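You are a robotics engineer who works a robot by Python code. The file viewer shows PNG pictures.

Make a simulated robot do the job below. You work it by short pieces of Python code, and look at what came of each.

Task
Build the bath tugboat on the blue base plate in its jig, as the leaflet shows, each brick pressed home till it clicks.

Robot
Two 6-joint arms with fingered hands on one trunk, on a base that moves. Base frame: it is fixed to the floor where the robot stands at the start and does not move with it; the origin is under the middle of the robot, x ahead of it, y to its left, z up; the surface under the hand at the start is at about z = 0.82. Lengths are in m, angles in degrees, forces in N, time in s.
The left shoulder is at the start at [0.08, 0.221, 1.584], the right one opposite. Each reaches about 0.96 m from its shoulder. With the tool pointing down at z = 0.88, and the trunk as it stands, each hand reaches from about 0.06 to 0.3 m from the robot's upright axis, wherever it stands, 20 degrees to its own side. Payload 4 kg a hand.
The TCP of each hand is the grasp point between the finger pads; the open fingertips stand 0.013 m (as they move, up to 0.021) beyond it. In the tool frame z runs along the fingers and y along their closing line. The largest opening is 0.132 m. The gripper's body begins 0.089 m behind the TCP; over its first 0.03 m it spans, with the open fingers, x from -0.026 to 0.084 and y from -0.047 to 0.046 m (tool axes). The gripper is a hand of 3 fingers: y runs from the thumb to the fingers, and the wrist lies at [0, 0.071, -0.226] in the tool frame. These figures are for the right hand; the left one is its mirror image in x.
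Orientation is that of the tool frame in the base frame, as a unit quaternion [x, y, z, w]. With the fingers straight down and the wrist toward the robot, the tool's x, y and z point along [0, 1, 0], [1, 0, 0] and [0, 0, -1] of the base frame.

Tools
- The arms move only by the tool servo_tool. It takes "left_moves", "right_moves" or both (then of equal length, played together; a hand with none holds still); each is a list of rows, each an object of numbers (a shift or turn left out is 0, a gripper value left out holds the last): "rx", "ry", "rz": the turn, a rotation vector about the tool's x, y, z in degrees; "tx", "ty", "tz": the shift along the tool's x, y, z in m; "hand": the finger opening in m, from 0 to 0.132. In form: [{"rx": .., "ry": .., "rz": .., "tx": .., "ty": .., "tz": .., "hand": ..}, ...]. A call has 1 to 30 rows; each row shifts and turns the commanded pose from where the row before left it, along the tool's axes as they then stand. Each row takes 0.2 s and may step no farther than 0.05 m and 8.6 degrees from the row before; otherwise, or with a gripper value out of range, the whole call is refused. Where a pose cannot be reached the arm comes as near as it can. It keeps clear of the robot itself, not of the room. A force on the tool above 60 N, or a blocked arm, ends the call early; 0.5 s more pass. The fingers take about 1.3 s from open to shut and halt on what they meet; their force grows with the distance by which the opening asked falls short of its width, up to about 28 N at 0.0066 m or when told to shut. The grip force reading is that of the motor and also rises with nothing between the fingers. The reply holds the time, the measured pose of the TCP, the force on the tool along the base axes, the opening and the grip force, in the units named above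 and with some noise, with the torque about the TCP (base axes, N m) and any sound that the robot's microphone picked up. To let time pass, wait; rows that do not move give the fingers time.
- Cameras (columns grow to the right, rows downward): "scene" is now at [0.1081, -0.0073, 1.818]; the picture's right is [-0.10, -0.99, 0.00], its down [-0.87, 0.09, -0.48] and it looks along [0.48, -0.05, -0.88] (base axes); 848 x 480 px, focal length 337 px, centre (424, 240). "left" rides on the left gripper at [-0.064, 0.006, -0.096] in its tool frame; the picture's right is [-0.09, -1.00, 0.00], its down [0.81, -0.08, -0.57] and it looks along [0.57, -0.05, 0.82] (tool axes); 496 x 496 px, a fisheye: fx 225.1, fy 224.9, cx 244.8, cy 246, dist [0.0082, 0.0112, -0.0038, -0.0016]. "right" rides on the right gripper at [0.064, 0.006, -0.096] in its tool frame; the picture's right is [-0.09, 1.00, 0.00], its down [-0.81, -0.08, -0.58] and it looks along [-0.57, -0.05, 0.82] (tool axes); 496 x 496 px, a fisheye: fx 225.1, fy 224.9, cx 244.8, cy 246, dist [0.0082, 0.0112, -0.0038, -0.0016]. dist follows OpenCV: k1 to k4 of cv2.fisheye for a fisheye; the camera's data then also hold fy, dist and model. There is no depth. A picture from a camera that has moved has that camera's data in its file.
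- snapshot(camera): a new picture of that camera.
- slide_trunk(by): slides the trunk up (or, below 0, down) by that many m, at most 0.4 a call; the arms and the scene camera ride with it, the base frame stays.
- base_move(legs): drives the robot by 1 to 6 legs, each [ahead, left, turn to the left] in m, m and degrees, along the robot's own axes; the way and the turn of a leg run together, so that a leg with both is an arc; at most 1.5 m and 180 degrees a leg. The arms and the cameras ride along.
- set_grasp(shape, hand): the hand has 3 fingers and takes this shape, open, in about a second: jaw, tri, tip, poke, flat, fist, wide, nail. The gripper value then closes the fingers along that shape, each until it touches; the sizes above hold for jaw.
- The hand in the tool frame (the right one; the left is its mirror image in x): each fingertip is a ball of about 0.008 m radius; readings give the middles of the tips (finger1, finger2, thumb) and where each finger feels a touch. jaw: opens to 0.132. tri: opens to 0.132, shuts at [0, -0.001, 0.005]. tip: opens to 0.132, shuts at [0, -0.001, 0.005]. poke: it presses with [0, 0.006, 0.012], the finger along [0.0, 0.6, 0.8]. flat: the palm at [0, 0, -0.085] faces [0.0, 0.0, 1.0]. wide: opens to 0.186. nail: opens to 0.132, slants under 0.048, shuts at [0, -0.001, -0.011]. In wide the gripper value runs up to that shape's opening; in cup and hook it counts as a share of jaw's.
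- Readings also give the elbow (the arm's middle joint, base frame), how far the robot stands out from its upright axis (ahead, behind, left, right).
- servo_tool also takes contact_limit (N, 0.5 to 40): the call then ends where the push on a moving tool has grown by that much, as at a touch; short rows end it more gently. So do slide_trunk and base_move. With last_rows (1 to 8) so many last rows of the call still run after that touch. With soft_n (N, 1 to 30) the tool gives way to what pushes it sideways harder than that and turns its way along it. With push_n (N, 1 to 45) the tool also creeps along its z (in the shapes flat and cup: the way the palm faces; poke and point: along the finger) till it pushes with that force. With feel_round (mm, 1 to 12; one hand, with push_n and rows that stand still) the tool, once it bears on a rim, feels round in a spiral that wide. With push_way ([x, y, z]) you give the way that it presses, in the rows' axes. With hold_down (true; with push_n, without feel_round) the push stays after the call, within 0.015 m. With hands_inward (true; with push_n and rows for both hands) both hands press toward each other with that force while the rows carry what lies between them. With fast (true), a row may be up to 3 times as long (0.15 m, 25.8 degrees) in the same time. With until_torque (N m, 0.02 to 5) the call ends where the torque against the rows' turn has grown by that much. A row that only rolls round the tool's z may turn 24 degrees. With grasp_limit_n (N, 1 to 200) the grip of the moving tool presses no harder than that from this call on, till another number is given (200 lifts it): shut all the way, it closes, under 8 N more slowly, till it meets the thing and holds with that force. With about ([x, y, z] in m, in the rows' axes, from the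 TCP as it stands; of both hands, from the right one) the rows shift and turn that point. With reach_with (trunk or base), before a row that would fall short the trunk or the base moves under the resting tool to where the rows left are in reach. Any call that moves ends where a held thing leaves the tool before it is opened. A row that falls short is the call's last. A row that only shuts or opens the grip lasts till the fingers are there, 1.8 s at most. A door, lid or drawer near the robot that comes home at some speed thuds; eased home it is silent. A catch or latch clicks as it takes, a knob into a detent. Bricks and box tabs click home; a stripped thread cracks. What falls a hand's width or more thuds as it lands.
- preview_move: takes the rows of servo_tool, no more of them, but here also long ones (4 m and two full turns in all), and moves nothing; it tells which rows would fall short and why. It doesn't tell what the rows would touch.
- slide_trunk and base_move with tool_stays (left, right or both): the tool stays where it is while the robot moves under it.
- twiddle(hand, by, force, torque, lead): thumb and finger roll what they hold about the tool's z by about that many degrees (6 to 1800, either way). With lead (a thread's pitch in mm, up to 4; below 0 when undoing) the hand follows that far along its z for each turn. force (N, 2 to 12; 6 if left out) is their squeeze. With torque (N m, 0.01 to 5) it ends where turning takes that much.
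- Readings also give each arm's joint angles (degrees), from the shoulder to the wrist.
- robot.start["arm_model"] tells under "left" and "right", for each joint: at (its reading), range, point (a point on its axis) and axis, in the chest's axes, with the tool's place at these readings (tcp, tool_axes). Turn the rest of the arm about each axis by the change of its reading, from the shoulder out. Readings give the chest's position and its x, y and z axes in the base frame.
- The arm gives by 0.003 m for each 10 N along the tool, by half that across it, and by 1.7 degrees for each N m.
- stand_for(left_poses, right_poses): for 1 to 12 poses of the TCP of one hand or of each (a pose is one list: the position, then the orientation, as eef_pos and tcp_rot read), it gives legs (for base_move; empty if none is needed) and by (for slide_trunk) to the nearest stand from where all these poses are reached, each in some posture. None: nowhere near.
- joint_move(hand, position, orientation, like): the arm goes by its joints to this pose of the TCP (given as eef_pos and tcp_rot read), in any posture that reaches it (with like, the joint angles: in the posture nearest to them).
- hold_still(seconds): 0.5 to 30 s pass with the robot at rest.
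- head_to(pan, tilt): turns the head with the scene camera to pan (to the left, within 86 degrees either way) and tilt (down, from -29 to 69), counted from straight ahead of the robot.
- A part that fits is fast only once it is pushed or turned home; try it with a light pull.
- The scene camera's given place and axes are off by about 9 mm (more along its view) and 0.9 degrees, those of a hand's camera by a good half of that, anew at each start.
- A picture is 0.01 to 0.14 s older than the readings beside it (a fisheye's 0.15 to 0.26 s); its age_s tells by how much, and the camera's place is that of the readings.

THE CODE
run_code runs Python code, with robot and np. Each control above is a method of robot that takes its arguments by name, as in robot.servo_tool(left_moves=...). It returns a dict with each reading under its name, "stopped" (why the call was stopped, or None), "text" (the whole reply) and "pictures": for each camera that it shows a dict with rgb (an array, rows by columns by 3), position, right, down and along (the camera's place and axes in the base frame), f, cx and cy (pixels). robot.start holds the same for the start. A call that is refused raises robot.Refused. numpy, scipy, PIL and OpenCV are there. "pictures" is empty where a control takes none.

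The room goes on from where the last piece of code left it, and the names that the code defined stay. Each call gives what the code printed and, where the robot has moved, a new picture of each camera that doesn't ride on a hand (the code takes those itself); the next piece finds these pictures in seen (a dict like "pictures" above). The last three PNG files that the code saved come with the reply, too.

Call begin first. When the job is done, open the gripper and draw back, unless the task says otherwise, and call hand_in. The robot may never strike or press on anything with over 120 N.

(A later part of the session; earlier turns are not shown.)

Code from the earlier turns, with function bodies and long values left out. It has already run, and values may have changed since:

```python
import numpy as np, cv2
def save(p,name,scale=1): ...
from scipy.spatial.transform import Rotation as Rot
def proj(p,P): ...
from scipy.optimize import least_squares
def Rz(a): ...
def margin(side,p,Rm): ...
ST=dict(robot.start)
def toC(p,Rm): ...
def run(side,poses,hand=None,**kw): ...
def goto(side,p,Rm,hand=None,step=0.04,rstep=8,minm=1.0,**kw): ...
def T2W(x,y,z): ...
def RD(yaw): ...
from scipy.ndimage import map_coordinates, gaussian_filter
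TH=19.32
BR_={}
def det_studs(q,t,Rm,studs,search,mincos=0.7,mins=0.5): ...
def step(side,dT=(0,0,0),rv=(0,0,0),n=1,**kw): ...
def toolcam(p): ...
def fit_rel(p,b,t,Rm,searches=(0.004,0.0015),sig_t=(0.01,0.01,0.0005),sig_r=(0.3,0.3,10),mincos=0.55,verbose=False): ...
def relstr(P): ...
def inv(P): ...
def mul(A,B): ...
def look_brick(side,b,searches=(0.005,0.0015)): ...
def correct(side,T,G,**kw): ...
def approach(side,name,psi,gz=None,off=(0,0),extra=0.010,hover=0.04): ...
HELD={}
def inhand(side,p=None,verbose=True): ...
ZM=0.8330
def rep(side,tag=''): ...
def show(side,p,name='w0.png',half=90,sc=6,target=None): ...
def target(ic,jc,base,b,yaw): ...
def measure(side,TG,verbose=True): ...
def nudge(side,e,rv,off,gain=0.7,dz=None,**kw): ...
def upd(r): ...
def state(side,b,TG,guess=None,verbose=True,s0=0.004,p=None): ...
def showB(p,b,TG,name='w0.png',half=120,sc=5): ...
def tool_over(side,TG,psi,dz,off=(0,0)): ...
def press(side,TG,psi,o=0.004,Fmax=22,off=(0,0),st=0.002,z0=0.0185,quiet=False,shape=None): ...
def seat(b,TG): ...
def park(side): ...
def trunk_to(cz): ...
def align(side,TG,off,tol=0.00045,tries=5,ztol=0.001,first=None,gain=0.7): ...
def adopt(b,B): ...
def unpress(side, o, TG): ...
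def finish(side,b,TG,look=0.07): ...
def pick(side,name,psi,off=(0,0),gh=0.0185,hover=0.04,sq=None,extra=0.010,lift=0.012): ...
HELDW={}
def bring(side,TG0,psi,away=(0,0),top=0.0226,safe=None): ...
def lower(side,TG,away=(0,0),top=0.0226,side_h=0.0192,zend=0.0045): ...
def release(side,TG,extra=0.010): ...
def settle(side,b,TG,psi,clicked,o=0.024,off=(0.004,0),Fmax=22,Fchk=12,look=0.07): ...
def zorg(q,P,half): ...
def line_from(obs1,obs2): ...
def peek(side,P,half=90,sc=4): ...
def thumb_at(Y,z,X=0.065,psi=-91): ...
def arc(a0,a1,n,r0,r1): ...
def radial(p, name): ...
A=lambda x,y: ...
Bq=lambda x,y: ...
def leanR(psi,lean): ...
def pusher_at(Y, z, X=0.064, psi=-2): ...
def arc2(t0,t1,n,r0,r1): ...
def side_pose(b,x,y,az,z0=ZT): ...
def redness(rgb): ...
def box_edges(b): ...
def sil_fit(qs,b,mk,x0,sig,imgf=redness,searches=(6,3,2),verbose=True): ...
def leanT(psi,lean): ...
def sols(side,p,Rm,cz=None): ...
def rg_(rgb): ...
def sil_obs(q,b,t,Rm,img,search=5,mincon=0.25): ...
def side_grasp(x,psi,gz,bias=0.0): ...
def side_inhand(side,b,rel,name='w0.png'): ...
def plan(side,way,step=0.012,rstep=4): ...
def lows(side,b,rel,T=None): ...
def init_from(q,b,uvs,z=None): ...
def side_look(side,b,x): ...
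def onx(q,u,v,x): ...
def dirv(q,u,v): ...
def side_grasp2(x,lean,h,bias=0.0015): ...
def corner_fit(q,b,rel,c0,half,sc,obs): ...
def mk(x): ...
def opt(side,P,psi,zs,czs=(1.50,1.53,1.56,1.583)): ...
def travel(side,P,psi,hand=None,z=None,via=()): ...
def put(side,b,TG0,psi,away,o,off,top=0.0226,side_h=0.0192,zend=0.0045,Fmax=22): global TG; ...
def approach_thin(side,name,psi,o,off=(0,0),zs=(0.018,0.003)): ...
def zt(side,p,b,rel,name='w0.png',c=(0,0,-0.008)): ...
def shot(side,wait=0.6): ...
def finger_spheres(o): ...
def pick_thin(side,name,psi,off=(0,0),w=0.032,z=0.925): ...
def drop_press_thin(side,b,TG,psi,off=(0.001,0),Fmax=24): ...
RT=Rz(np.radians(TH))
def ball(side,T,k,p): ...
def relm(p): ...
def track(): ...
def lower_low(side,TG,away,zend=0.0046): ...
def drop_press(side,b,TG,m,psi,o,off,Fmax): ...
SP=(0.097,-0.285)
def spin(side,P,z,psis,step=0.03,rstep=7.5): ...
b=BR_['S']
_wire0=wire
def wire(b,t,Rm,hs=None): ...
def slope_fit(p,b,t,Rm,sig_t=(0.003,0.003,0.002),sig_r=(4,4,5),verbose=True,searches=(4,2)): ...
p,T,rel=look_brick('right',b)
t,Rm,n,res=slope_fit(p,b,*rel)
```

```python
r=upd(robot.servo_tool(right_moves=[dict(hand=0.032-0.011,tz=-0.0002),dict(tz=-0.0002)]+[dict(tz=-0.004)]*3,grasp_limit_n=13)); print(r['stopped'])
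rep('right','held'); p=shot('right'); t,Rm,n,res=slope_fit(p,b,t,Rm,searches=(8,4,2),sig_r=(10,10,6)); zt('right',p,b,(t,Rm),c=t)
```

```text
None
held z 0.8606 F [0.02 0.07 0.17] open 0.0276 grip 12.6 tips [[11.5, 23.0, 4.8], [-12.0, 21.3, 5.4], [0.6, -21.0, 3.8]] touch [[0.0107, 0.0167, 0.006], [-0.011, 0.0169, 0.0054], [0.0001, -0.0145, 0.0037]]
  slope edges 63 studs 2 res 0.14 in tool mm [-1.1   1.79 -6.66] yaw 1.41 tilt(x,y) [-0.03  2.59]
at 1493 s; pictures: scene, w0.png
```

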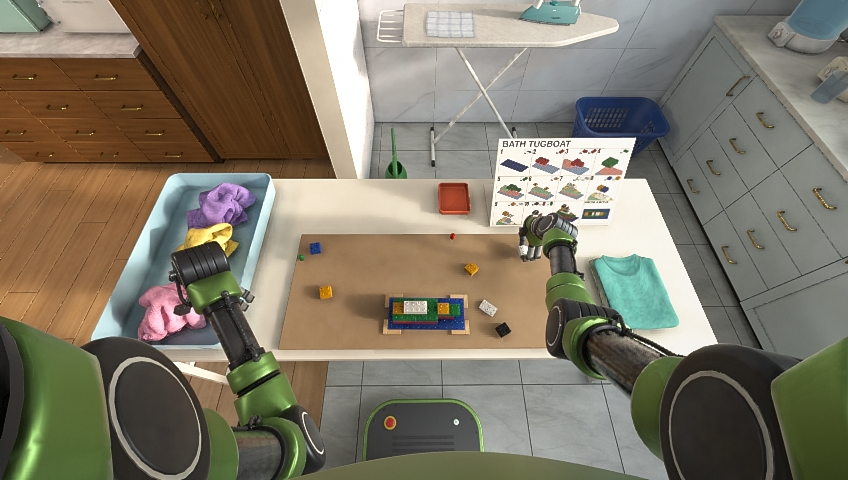

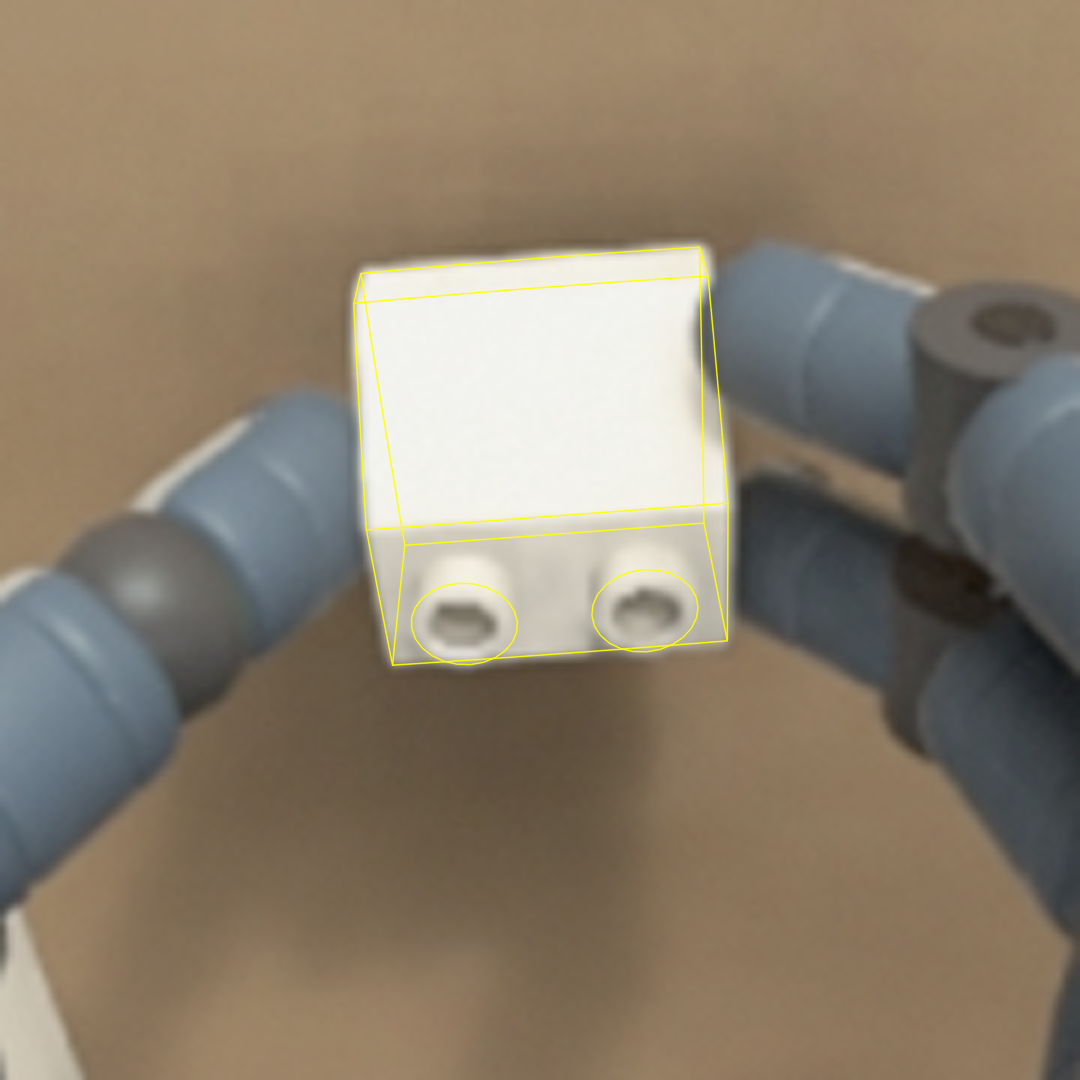

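```python
_fit_rel0=fit_rel
def fit_rel(p,b,t,Rm,searches=(0.004,0.0015),sig_t=(0.01,0.01,0.0005),sig_r=(0.3,0.3,10),mincos=0.55,verbose=False):
    if b['kind']!='s': return _fit_rel0(p,b,t,Rm,searches,sig_t,sig_r,mincos,verbose)
    return slope_fit(p,b,t,Rm,sig_t=sig_t,sig_r=sig_r,verbose=verbose,searches=(searches[0]*1500,2))
HELD['right']=(b,(t,Rm)); HELDW['right']=0.032; b['on']='hand'
goto('right',T2W(*SP,0.868),RD(-150),step=0.015,rstep=5); spin('right',SP,0.868,(-70,10,90,130),rstep=6)
rep('right'); p=inhand('right'); zt('right',p,b,HELD['right'][1],c=t)
```

```text
rows 49 min margin 9 max dq 7 q4 min 38 end [   3.    4.    0.   74.  -36.  -54. -116.]
 z 0.8665 F [ 0.02 -0.01  0.15] open 0.0272 grip 13.3 tips [[11.9, 22.6, 4.3], [-12.0, 21.3, 5.4], [0.6, -21.0, 3.8]] touch [[0.0113, 0.0175, 0.0064], [-0.0112, 0.0158, 0.0055], [0.0004, -0.0152, 0.0037]]
  slope edges 58 studs 2 res 0.32 in tool mm [-1.61  0.67 -5.97] yaw -0.11 tilt(x,y) [-0.34 -0.75]
at 1508 s; pictures: scene, w0.png
```

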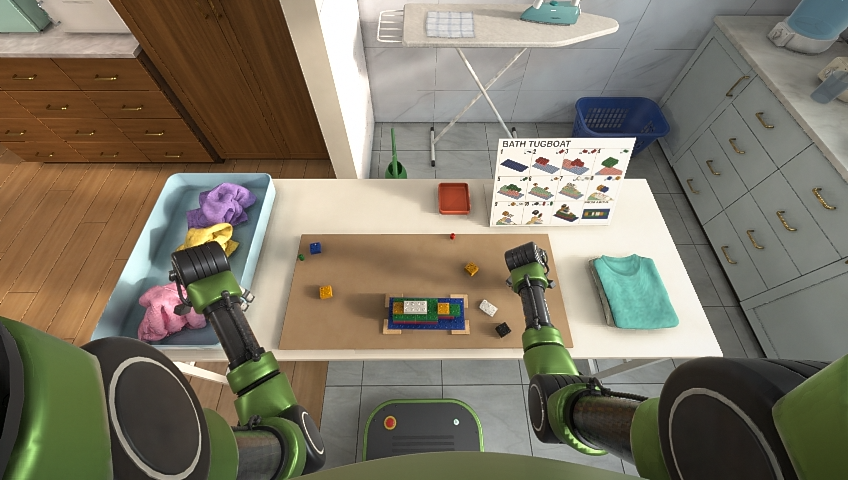

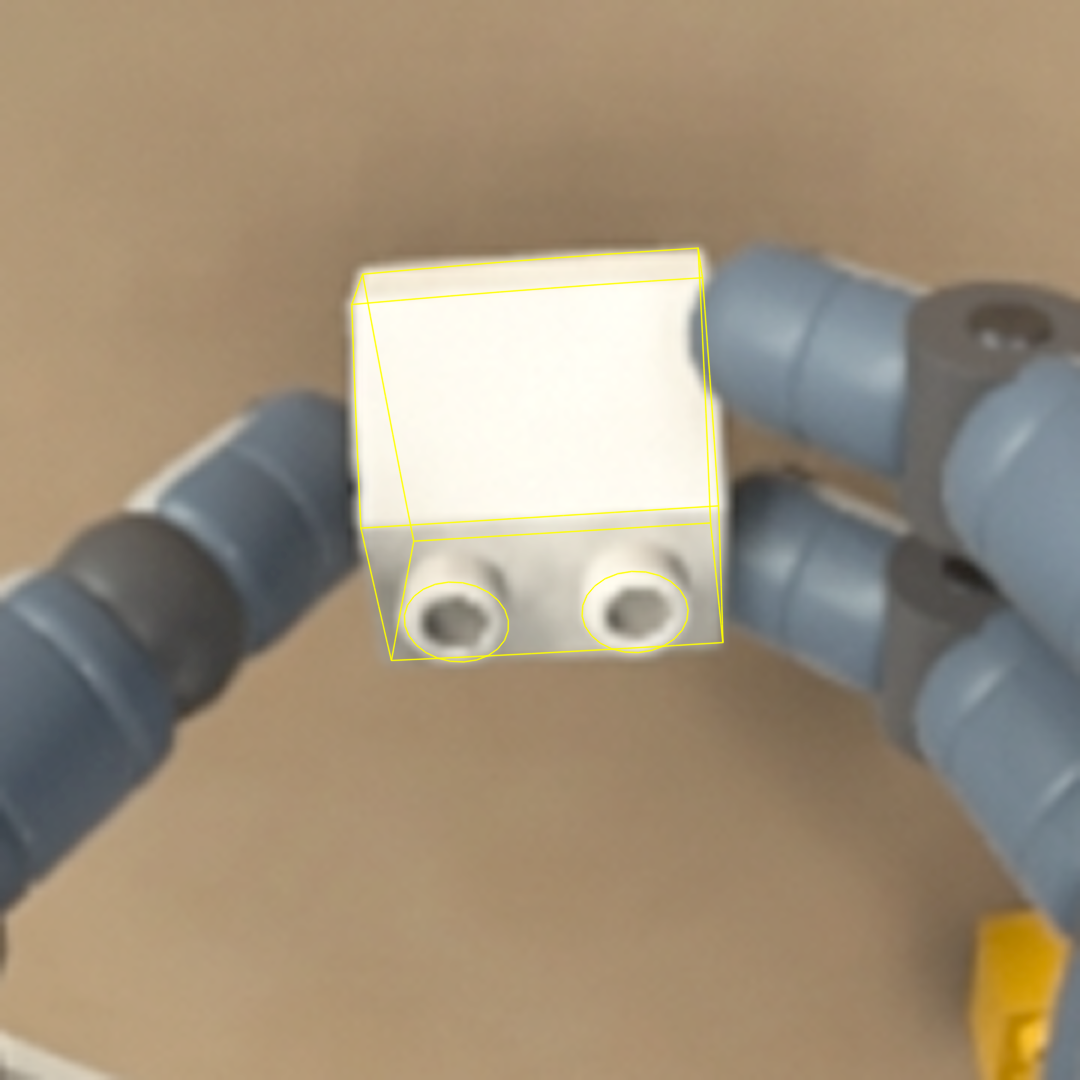

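```python
TG=bring('right',target(7.5,2.5,0.0384,b,-90),180,(0,-1)); aw=np.array([0,-1.])
m=align('right',TG,(*(aw*0.0025),0.026),tol=0.001,ztol=0.002)
m=align('right',TG,(*(aw*0.0018),0.0155),tol=0.0008,first=m)
m=align('right',TG,(*(aw*0.0006),0.0135),tol=0.0005,first=m,tries=4)
nudge('right',m[2],m[3],(0,-0.0003,0.0088)); m=measure('right',TG); show('right',m[0],'w1.png',target=TG,half=90,sc=6)
```

```text
bottom err mm [-0.7  -4.63 35.81] rot [ 0.88 -2.42 -1.9 ] | n 33 rel [-1.1  1.2 -6.4] F [-0.17, 0.04, -0.26] grip 13.0
  bottom err mm [-0.21 -2.77 25.54] rot [ 0.6  -1.18 -0.9 ] | n 31 rel [-0.9  1.3 -6.6] F [-0.24, -0.21, -0.03] grip 13.3
  bottom err mm [-0.2  -2.77 25.85] rot [ 0.59 -0.72 -0.18] | n 31 rel [-0.9  1.3 -6.6] F [-0.19, 0.16, 0.18] grip 13.2
  bottom err mm [ 0.41 -1.51 15.86] rot [ 0.53 -0.1  -0.08] | n 28 rel [-0.9  1.3 -6.6] F [0.11, 0.05, -0.15] grip 12.9
  bottom err mm [ 0.43 -0.87 13.39] rot [ 0.55 -0.13 -0.1 ] | n 30 rel [-0.8  1.3 -6.6] F [-0.04, 0.09, -0.12] grip 13.2
  bottom err mm [ 0.32 -0.36  8.45] rot [ 0.82 -0.16 -0.13] | n 27 rel [-0.9  1.3 -6.5] F [-0.22, 0.02, -0.06] grip 13.2
at 1521 s; pictures: scene, w1.png
```

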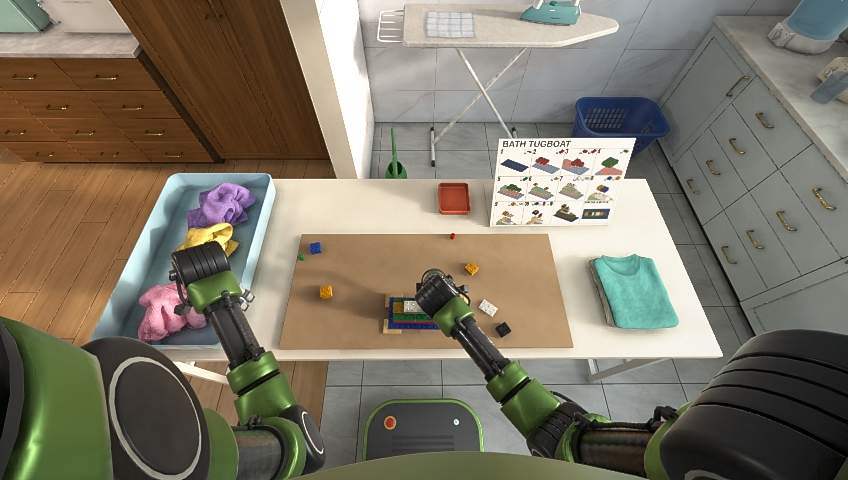

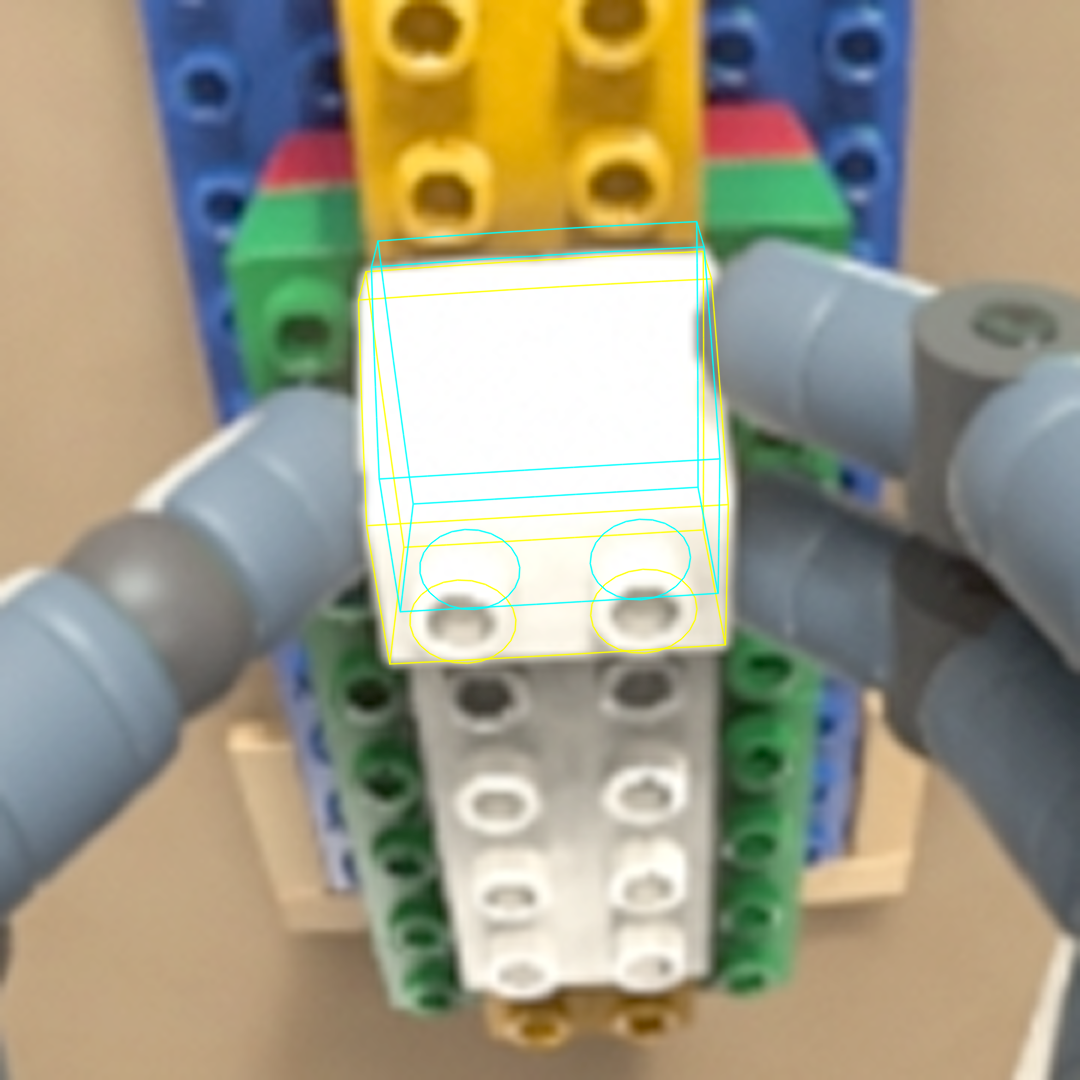

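```python
for k in range(4):
    step('right',(-m[2][0]*0.5,0.0006,min(0,0.0076-m[2][2]))); m=measure('right',TG)
    if m[2][1]>0.00005 or ST['right_mean force'][1]<-0.8: break
for k in range(3):
    step('right',(0,0.0001,-0.0013)); m=measure('right',TG)
    if m[2][2]<0.0054 or ST['right_mean force'][2]>1.5: break
show('right',m[0],'w1.png',target=TG,half=90,sc=6)
```

```text
bottom err mm [0.16 0.61 7.41] rot [ 1.04 -0.23 -0.19] | n 28 rel [-0.9  1.3 -6.5] F [-0.01, -0.01, -0.04] grip 13.0
  bottom err mm [0.13 1.36 5.85] rot [ 1.22 -0.34 -0.08] | n 26 rel [-0.9  1.3 -6.4] F [0.02, 0.2, 0.19] grip 12.9
  bottom err mm [0.06 0.87 5.29] rot [ 1.18 -0.46 -0.19] | n 28 rel [-1.   1.3 -6.4] F [-0.14, 0.09, -0.23] grip 12.5
at 1525 s; pictures: scene, w1.png
```

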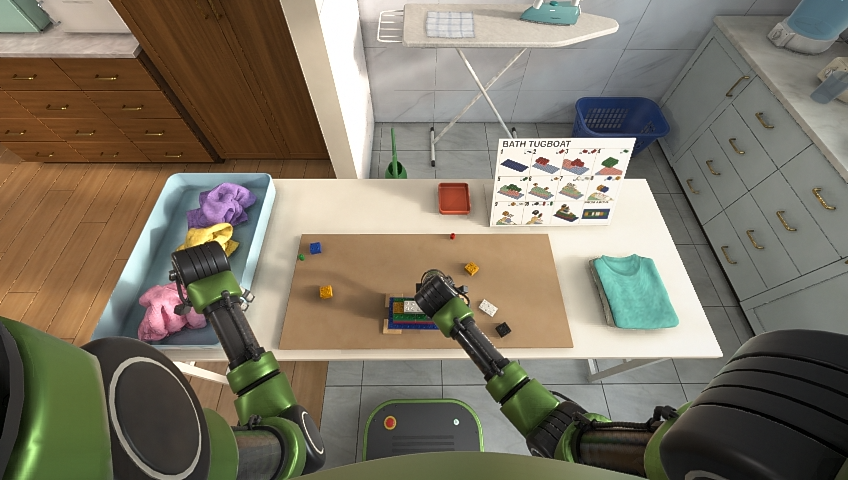

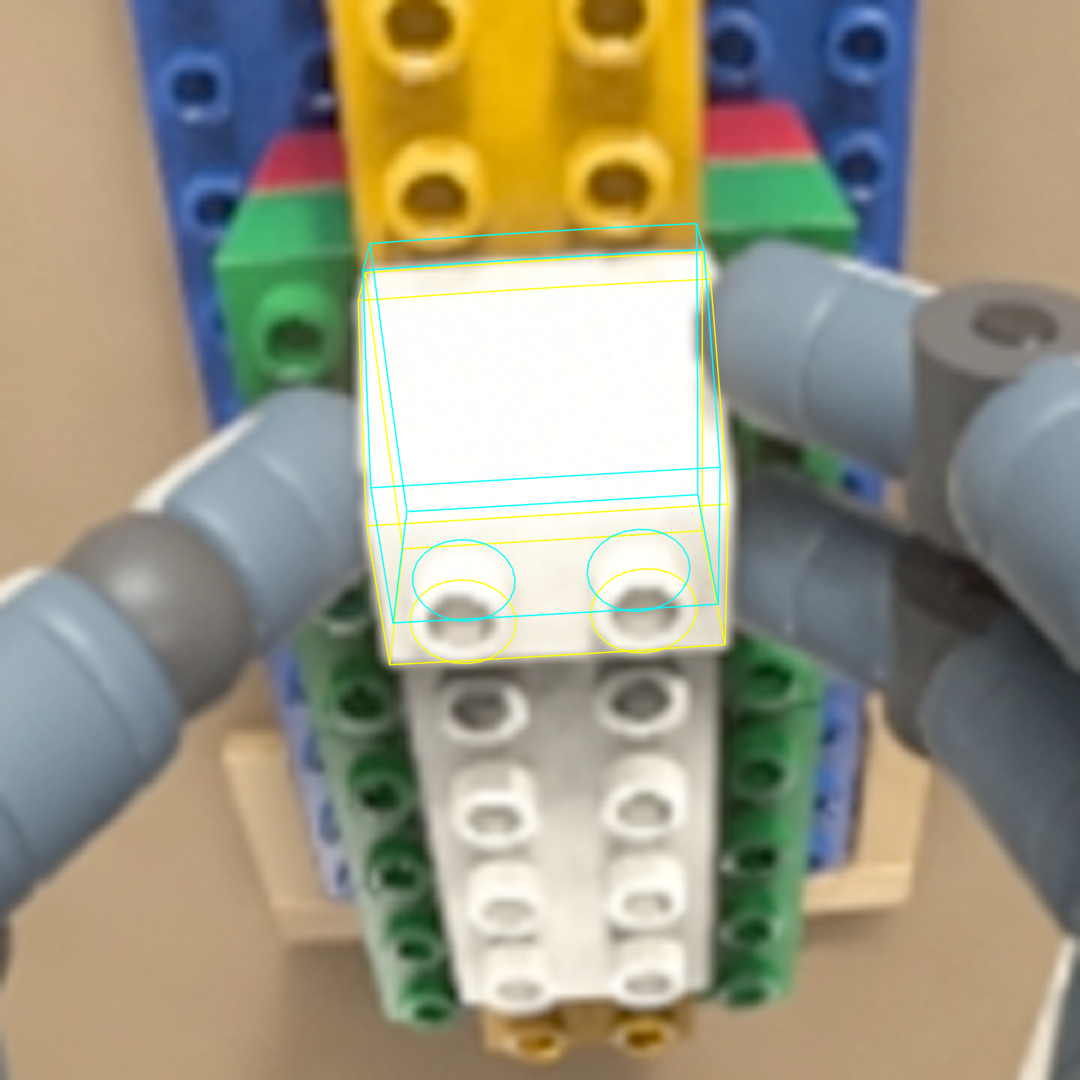

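```python
for k in range(5):
    nudge('right',m[2],m[3]*0,(0,0.0002,0.0046)); m=measure('right',TG)
    if np.abs(m[2][:2]-[0,0.0002]).max()<0.00045 and m[2][2]<0.0053: break
if np.abs(m[2][:2]).max()<0.0008:
    ck,p,e,rv=release('right',TG); print(ck); showB(p,b,TG,half=90,sc=6)
```

```text
bottom err mm [ 0.17 -0.24  4.62] rot [ 0.77 -0.8   0.26] | n 26 rel [-1.1  1.4 -6.6] F [-0.39, 0.85, 2.14] grip 13.4
  S top err mm [-0.42 -0.55  4.13] rot [-1.4  -0.04  0.68] | studs 2 res 0.24 nloc 28
False
at 1528 s; pictures: scene, w0.png
```

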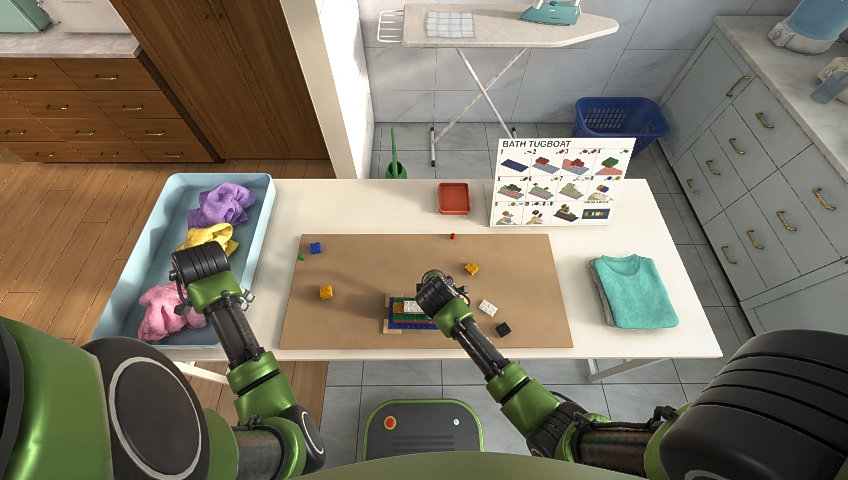

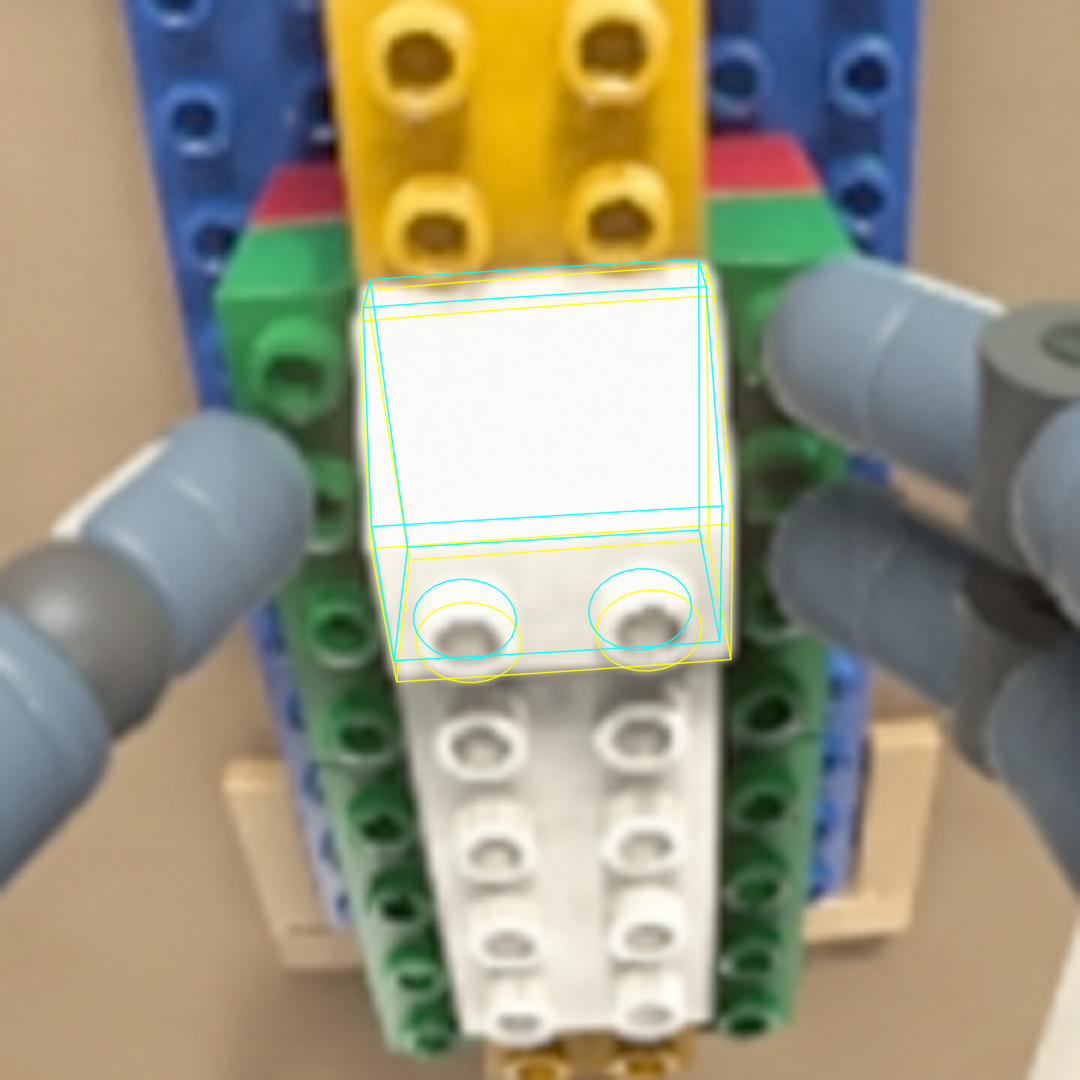

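```python
def press_off(psi,k,pt,o):
    """tool offset (table axes) so that the middle between thumb and finger k lies at pt"""
    Rm=RT.T@RD(psi); mid=Rm@np.array([0.006*k,0,0]); return (pt[0]-mid[0],pt[1]-mid[1])
off=press_off(212,-1,(0.0005,0.0062),0.003); print(off,margin('right',*toC(*tool_over('right',TG,212,0.02,off))))
ck=press('right',TG,212,o=0.003,off=off,Fmax=22,z0=0.021,st=0.0015)
unpress('right',0.003,TG); step('right',(0,0,0.012),n=2); goto('right',*tool_over('right',TG,180,0.03)); e,rv=finish('right',b,TG)
if ck: seat(b,TG)
```

```text
(np.float64(0.0036795155853992308), np.float64(0.001111711423061444)) (np.float64(-6.347230557117683), array([-29.67052676,  -8.10801979,   0.        ,  95.15768041,
         1.05743052, -46.9695306 , 178.34723056]))
Traceback (most recent call last):
  File "code149", line 5, in <module>
    ck=press('right',TG,212,o=0.003,off=off,Fmax=22,z0=0.021,st=0.0015)
  File "code61", line 8, in press
    goto(side,*tool_over(side,TG,psi,0.026,off),hand=o,minm=-1)
    ~~~~^^^^^^^^^^^^^^^^^^^^^^^^^^^^^^^^^^^^^^^^^^^^^^^^^^^^^^^
  File "code14", line 10, in goto
    if ms.min()<minm: raise RuntimeError('margin %s'%ms.round(0))
                      ^^^^^^^^^^^^^^^^^^^^^^^^^^^^^^^^^^^^^^^^^^^
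RuntimeError: margin [24. 13.  2. -6.]
at 1529 s; pictures: scene
```

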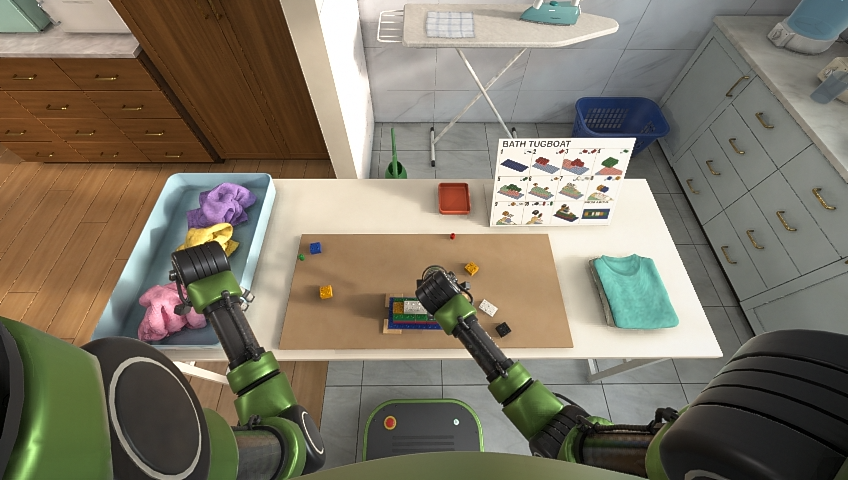

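```python
off=press_off(203,-1,(-0.0003,0.0069),0.002); print(off,margin('right',*toC(*tool_over('right',TG,203,0.02,off))))
ck=press('right',TG,203,o=0.002,off=off,Fmax=22,z0=0.021,st=0.0015)
unpress('right',0.002,TG); step('right',(0,0,0.012),n=2); goto('right',*tool_over('right',TG,180,0.03),minm=-1); e,rv=finish('right',b,TG)
if ck: seat(b,TG)
```

```text
(np.float64(0.002044386770935641), np.float64(0.0013769708792853563)) (np.float64(5.451389073759515), array([ -31.80221791,   -8.1562233 ,    0.        ,   95.19766996,
         -8.62042727,  -47.70425386, -166.54861093]))
  z over studs 18.7 F [-0.16  0.28  0.17] tips z [4.  3.9 2.2]
  z over studs 17.9 F [-0.31  0.2  -0.1 ] tips z [4.  3.9 2.2]
  z over studs 16.5 F [ 0.03 -0.16  0.92] tips z [4.  3.9 2.2]
  z over studs 16.2 F [-0.5   0.15  2.72] tips z [4.  3.9 2.2]
  z over studs 15.8 F [-0.02 -0.39  5.75] tips z [4.  3.9 2.2]
  z over studs 15.4 F [-0.22 -1.23  9.95] tips z [4.  3.9 2.2]
  z over studs 15.3 F [-1.43 -0.86 10.61] tips z [4.  2.9 2.2]
  z over studs 15.1 F [-1.2  -2.25 14.45] tips z [4.2 3.4 1.4]
  z over studs 14.7 F [-1.84 -2.87 17.27] tips z [4.2 3.4 1.4]
  z over studs 13.2 F [-1.36 -3.17 18.77] tips z [4.2 3.4 1.4]
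  z over studs 12.8 F [-1.25 -2.69 21.4 ] tips z [4.2 3.4 1.4]
  z over studs 13.2 F [-2.   -2.81 25.12] tips z [4.2 1.9 1.4]
  S top err mm [3.46 0.81 4.13] rot [-1.94 -0.46  2.76] | studs 2 res 0.18 nloc 39
  plate offset mm [ 1.4 -0.4  0.5]
at 1551 s; pictures: scene, w0.png
```

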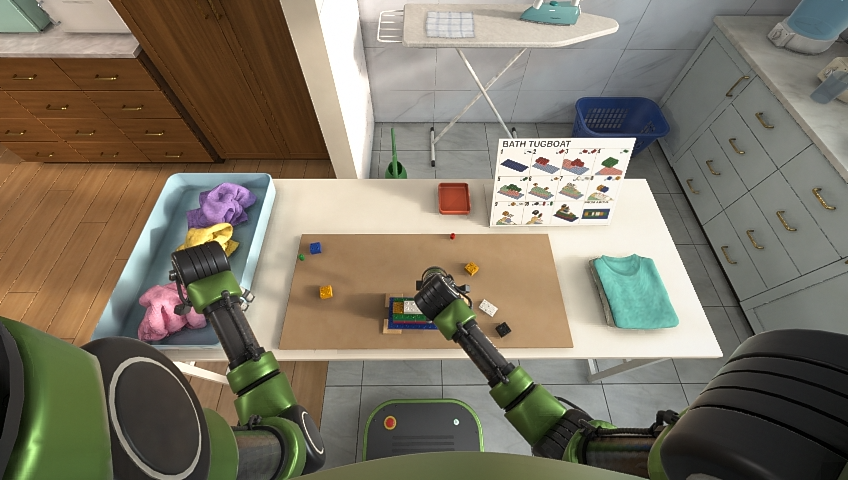

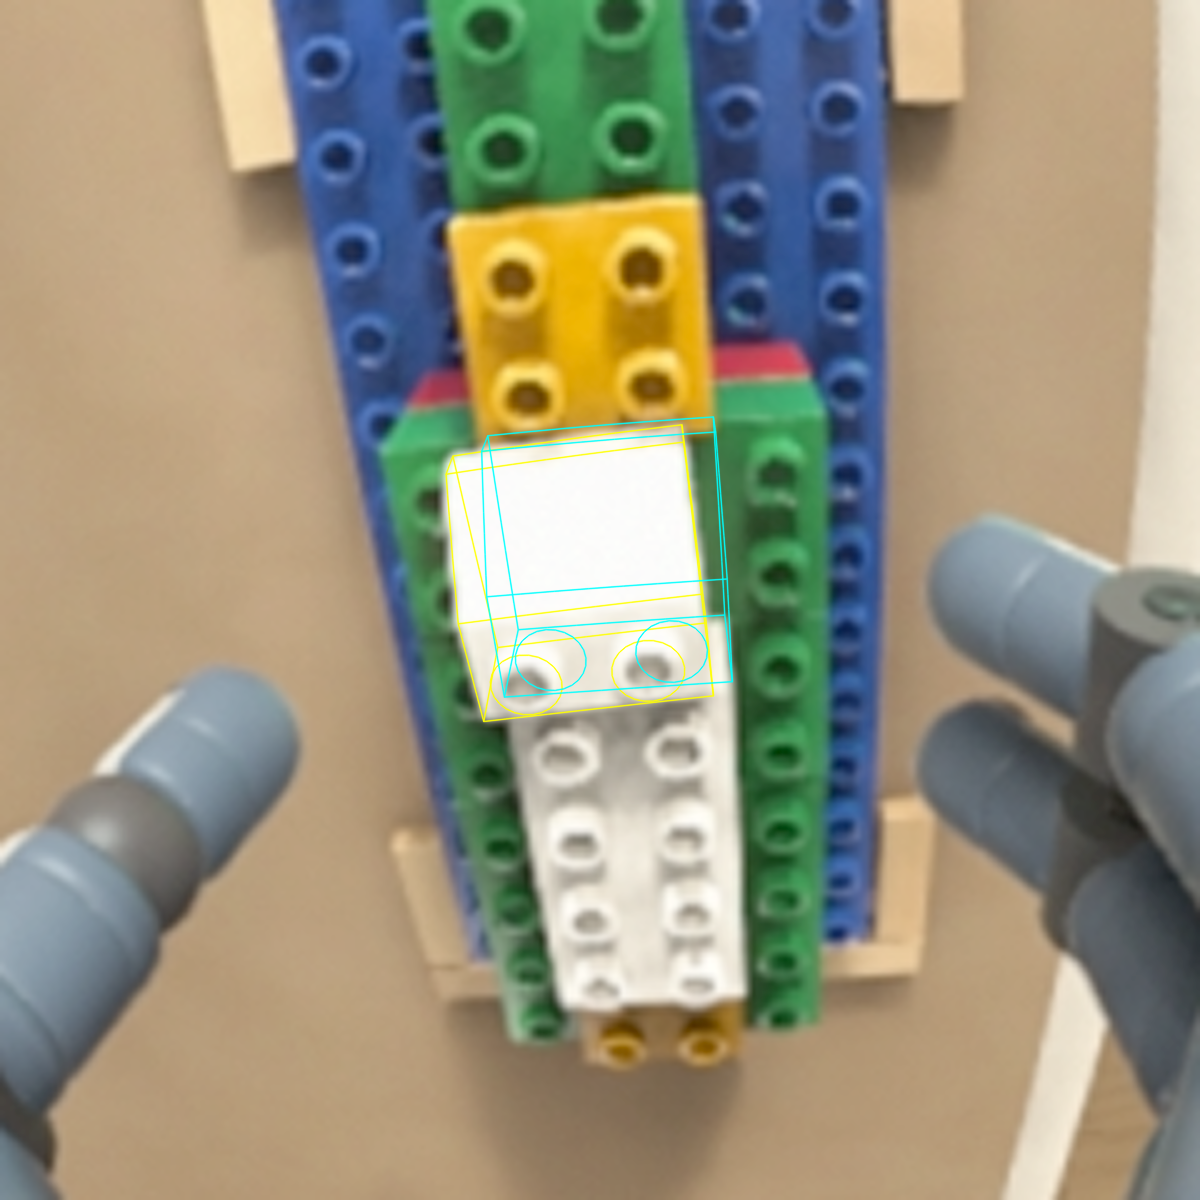

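```python
def regrip(side,b,TG,B,psi,relt,w,lim=13,lift=0.003,sq=0.011):
    def G_of(B):
        yaw=np.degrees(np.arctan2(B[1][1,0],B[1][0,0]))-TH; Rm=RD(yaw+90*np.round((psi-yaw)/90)); return B[0]-Rm@np.array(relt),Rm
    G=G_of(B); goto(side,G[0]+[0,0,0.025],G[1],hand=w+0.010,minm=-1)
    p,T,e,rv=state(side,b,TG,guess=B); B=p['B']; G=G_of(B); correct(side,T,(G[0]+[0,0,0.002],G[1]),step=0.005,contact_limit=3)
    for k in range(4):
        p,T,e,rv=state(side,b,TG,guess=B); B=p['B']; G=G_of(B); d=mul(inv(T),G); print('   grasp err',(d[0]*1000).round(2),ST[side+'_mean force'])
        if np.abs(d[0]).max()<0.0007 or k==3: break
        correct(side,T,G)
    rel=mul(inv(T),B)
    r=upd(robot.servo_tool(**{side+'_moves':[dict(hand=w-sq,tz=-0.0002),dict(tz=-0.0002),dict(tz=-lift)]},grasp_limit_n=lim)); print(r['stopped'])
    rep(side,'held'); p=shot(side); t,Rm,n,res=fit_rel(p,b,*rel,searches=(0.004,0.001),sig_t=(0.003,0.003,0.002),sig_r=(2,2,5),verbose=True)
    HELD[side]=(b,(t,Rm)); HELDW[side]=w; return p
p,T,e,rv=state('right',b,TG,guess=(TG[0]+RT@[0.0035,0.0008,0.004],TG[1]@Rz(0.045)))
p=regrip('right',b,TG,p['B'],180,(-0.0006,0,-0.0062),0.032); m=measure('right',TG); show('right',m[0],'w1.png',target=TG,half=90,sc=6)
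```

```text
S top err mm [3.49 0.54 4.55] rot [-1.54  0.06  3.24] | studs 2 res 0.22 nloc 38
  S top err mm [3.43 0.   5.1 ] rot [-0.65  0.88  4.42] | studs 2 res 0.23 nloc 35
  S top err mm [3.26 1.12 3.93] rot [-2.34 -0.78  2.92] | studs 2 res 0.16 nloc 29
   grasp err [-0.3  -0.98  2.52] [0.07, 0.13, 0.19]
  S top err mm [3.38 0.71 4.45] rot [-1.56  0.1   3.43] | studs 2 res 0.23 nloc 28
   grasp err [ 0.39 -0.28 -0.34] [-0.12, -0.15, 0.12]
None
held z 0.9024 F [ 0.49 -0.41 -0.13] open 0.0281 grip 9.2 tips [[12.5, 20.8, 4.7], [-11.8, 21.3, 4.3], [0.2, -22.6, 4.5]] touch [[0.0108, 0.0144, 0.0051], [-0.0123, 0.0157, 0.0051], [0.0001, -0.0169, 0.0039]]
  slope edges 65 studs 2 res 0.23 in tool mm [-0.9  -0.62 -6.19] yaw -2.17 tilt(x,y) [-3.74  0.82]
  bottom err mm [4.1  0.15 7.43] rot [-3.86 -1.09  4.99] | n 27 rel [-1.  -0.6 -6.1] F [0.03, -0.59, -0.16] grip 9.0
at 1561 s; pictures: scene, w1.png
```

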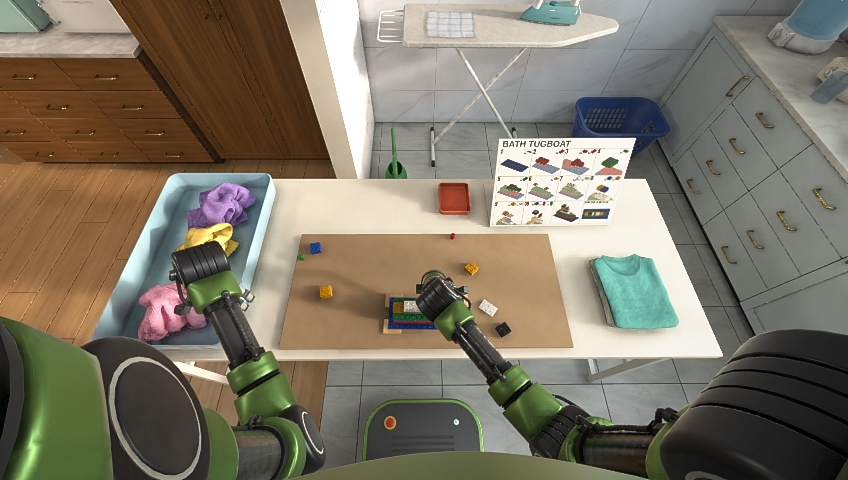

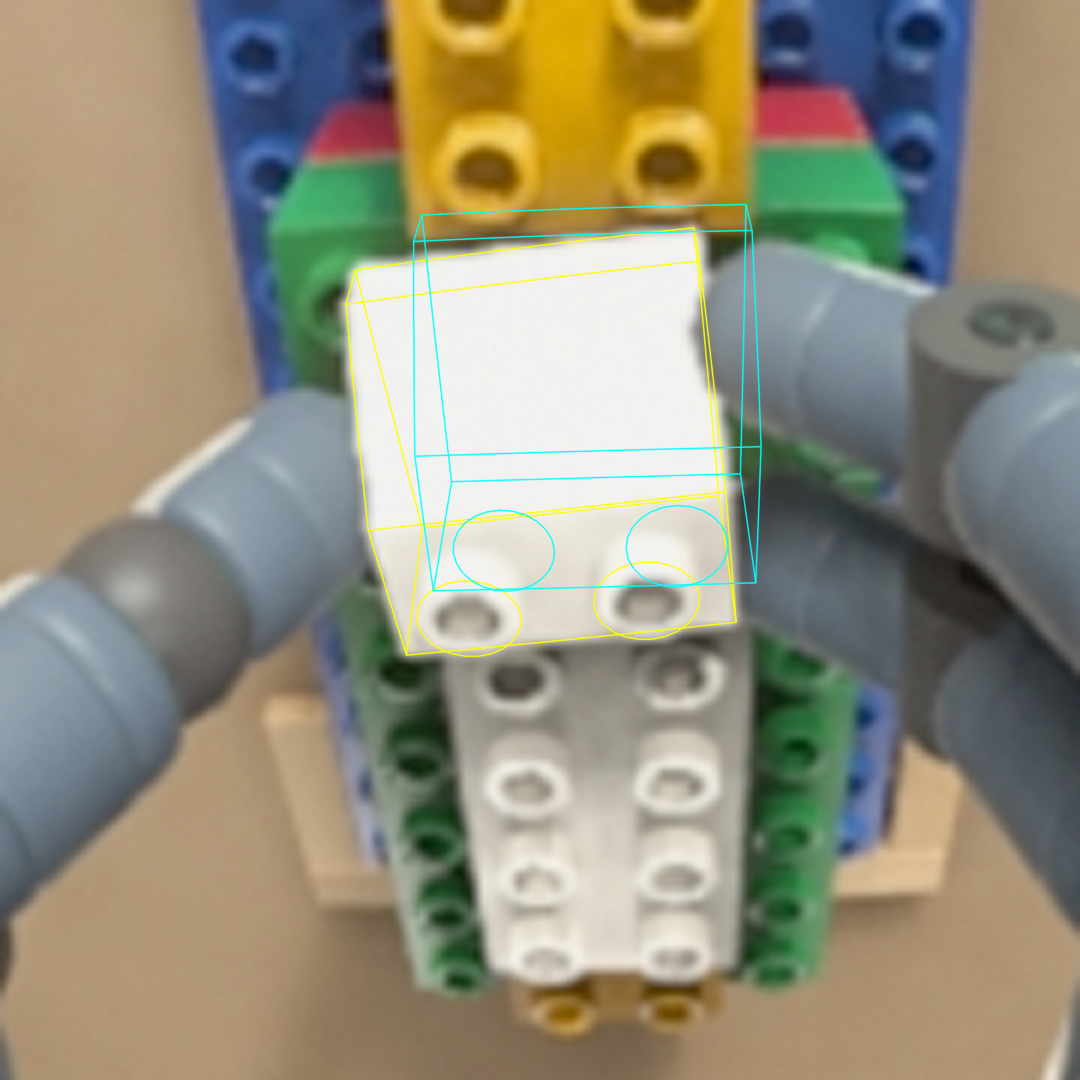

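```python
m=align('right',TG,(0,0.0002,0.0075),tol=0.0004,first=m,tries=6); show('right',m[0],'w1.png',target=TG,half=90,sc=6)
for k in range(6):
    nudge('right',m[2],m[3]*0,(0,0.0002,0.0048)); m=measure('right',TG)
    if np.abs(m[2][:2]-[0,0.0002]).max()<0.00035 and m[2][2]<0.0055: break
show('right',m[0],'w0.png',target=TG,half=90,sc=6)
```

```text
bottom err mm [ 0.59 -0.21  7.95] rot [-1.32 -0.34  1.61] | n 29 rel [-1.1 -0.6 -6.1] F [0.16, -0.3, -0.2] grip 8.9
  bottom err mm [0.75 0.18 7.25] rot [-0.42 -0.36  0.05] | n 27 rel [-1.1 -0.8 -6. ] F [-0.12, -0.12, -0.16] grip 8.4
  bottom err mm [0.78 0.8  7.55] rot [-0.74  0.03  0.22] | n 28 rel [-1.2 -1.1 -6. ] F [-0.02, -0.25, -0.09] grip 8.9
  bottom err mm [-0.33 -0.04  7.46] rot [-0.3   0.17  0.18] | n 27 rel [-1.2 -1.1 -6. ] F [-0.08, -0.36, -0.31] grip 9.1
  bottom err mm [-0.25  0.62  4.57] rot [ 0.31 -0.28  0.2 ] | n 27 rel [-1.5 -1.1 -5.6] F [-0.12, 0.13, 0.11] grip 9.0
  bottom err mm [-0.31  0.56  4.53] rot [ 0.3  -0.37  0.12] | n 27 rel [-1.4 -1.1 -5.6] F [0.15, -0.05, 0.19] grip 9.4
  bottom err mm [0.68 0.15 5.05] rot [ 0.35 -0.34  0.07] | n 27 rel [-1.4 -1.1 -5.6] F [-0.05, -0.12, -0.28] grip 9.1
  bottom err mm [0.57 0.1  5.  ] rot [ 0.36 -0.27  0.14] | n 27 rel [-1.4 -1.1 -5.6] F [-0.33, 0.5, -0.21] grip 9.1
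  bottom err mm [ 0.67 -0.13  4.43] rot [ 0.36 -0.52  0.05] | n 27 rel [-1.6 -1.1 -5.5] F [-0.13, 0.13, 0.14] grip 9.0
  bottom err mm [-0.46 -0.49  4.67] rot [ 0.97 -0.67  0.26] | n 27 rel [-1.5 -1.1 -5.4] F [-0.22, -0.02, -0.12] grip 9.1
at 1572 s; pictures: scene, w1.png, w0.png
```

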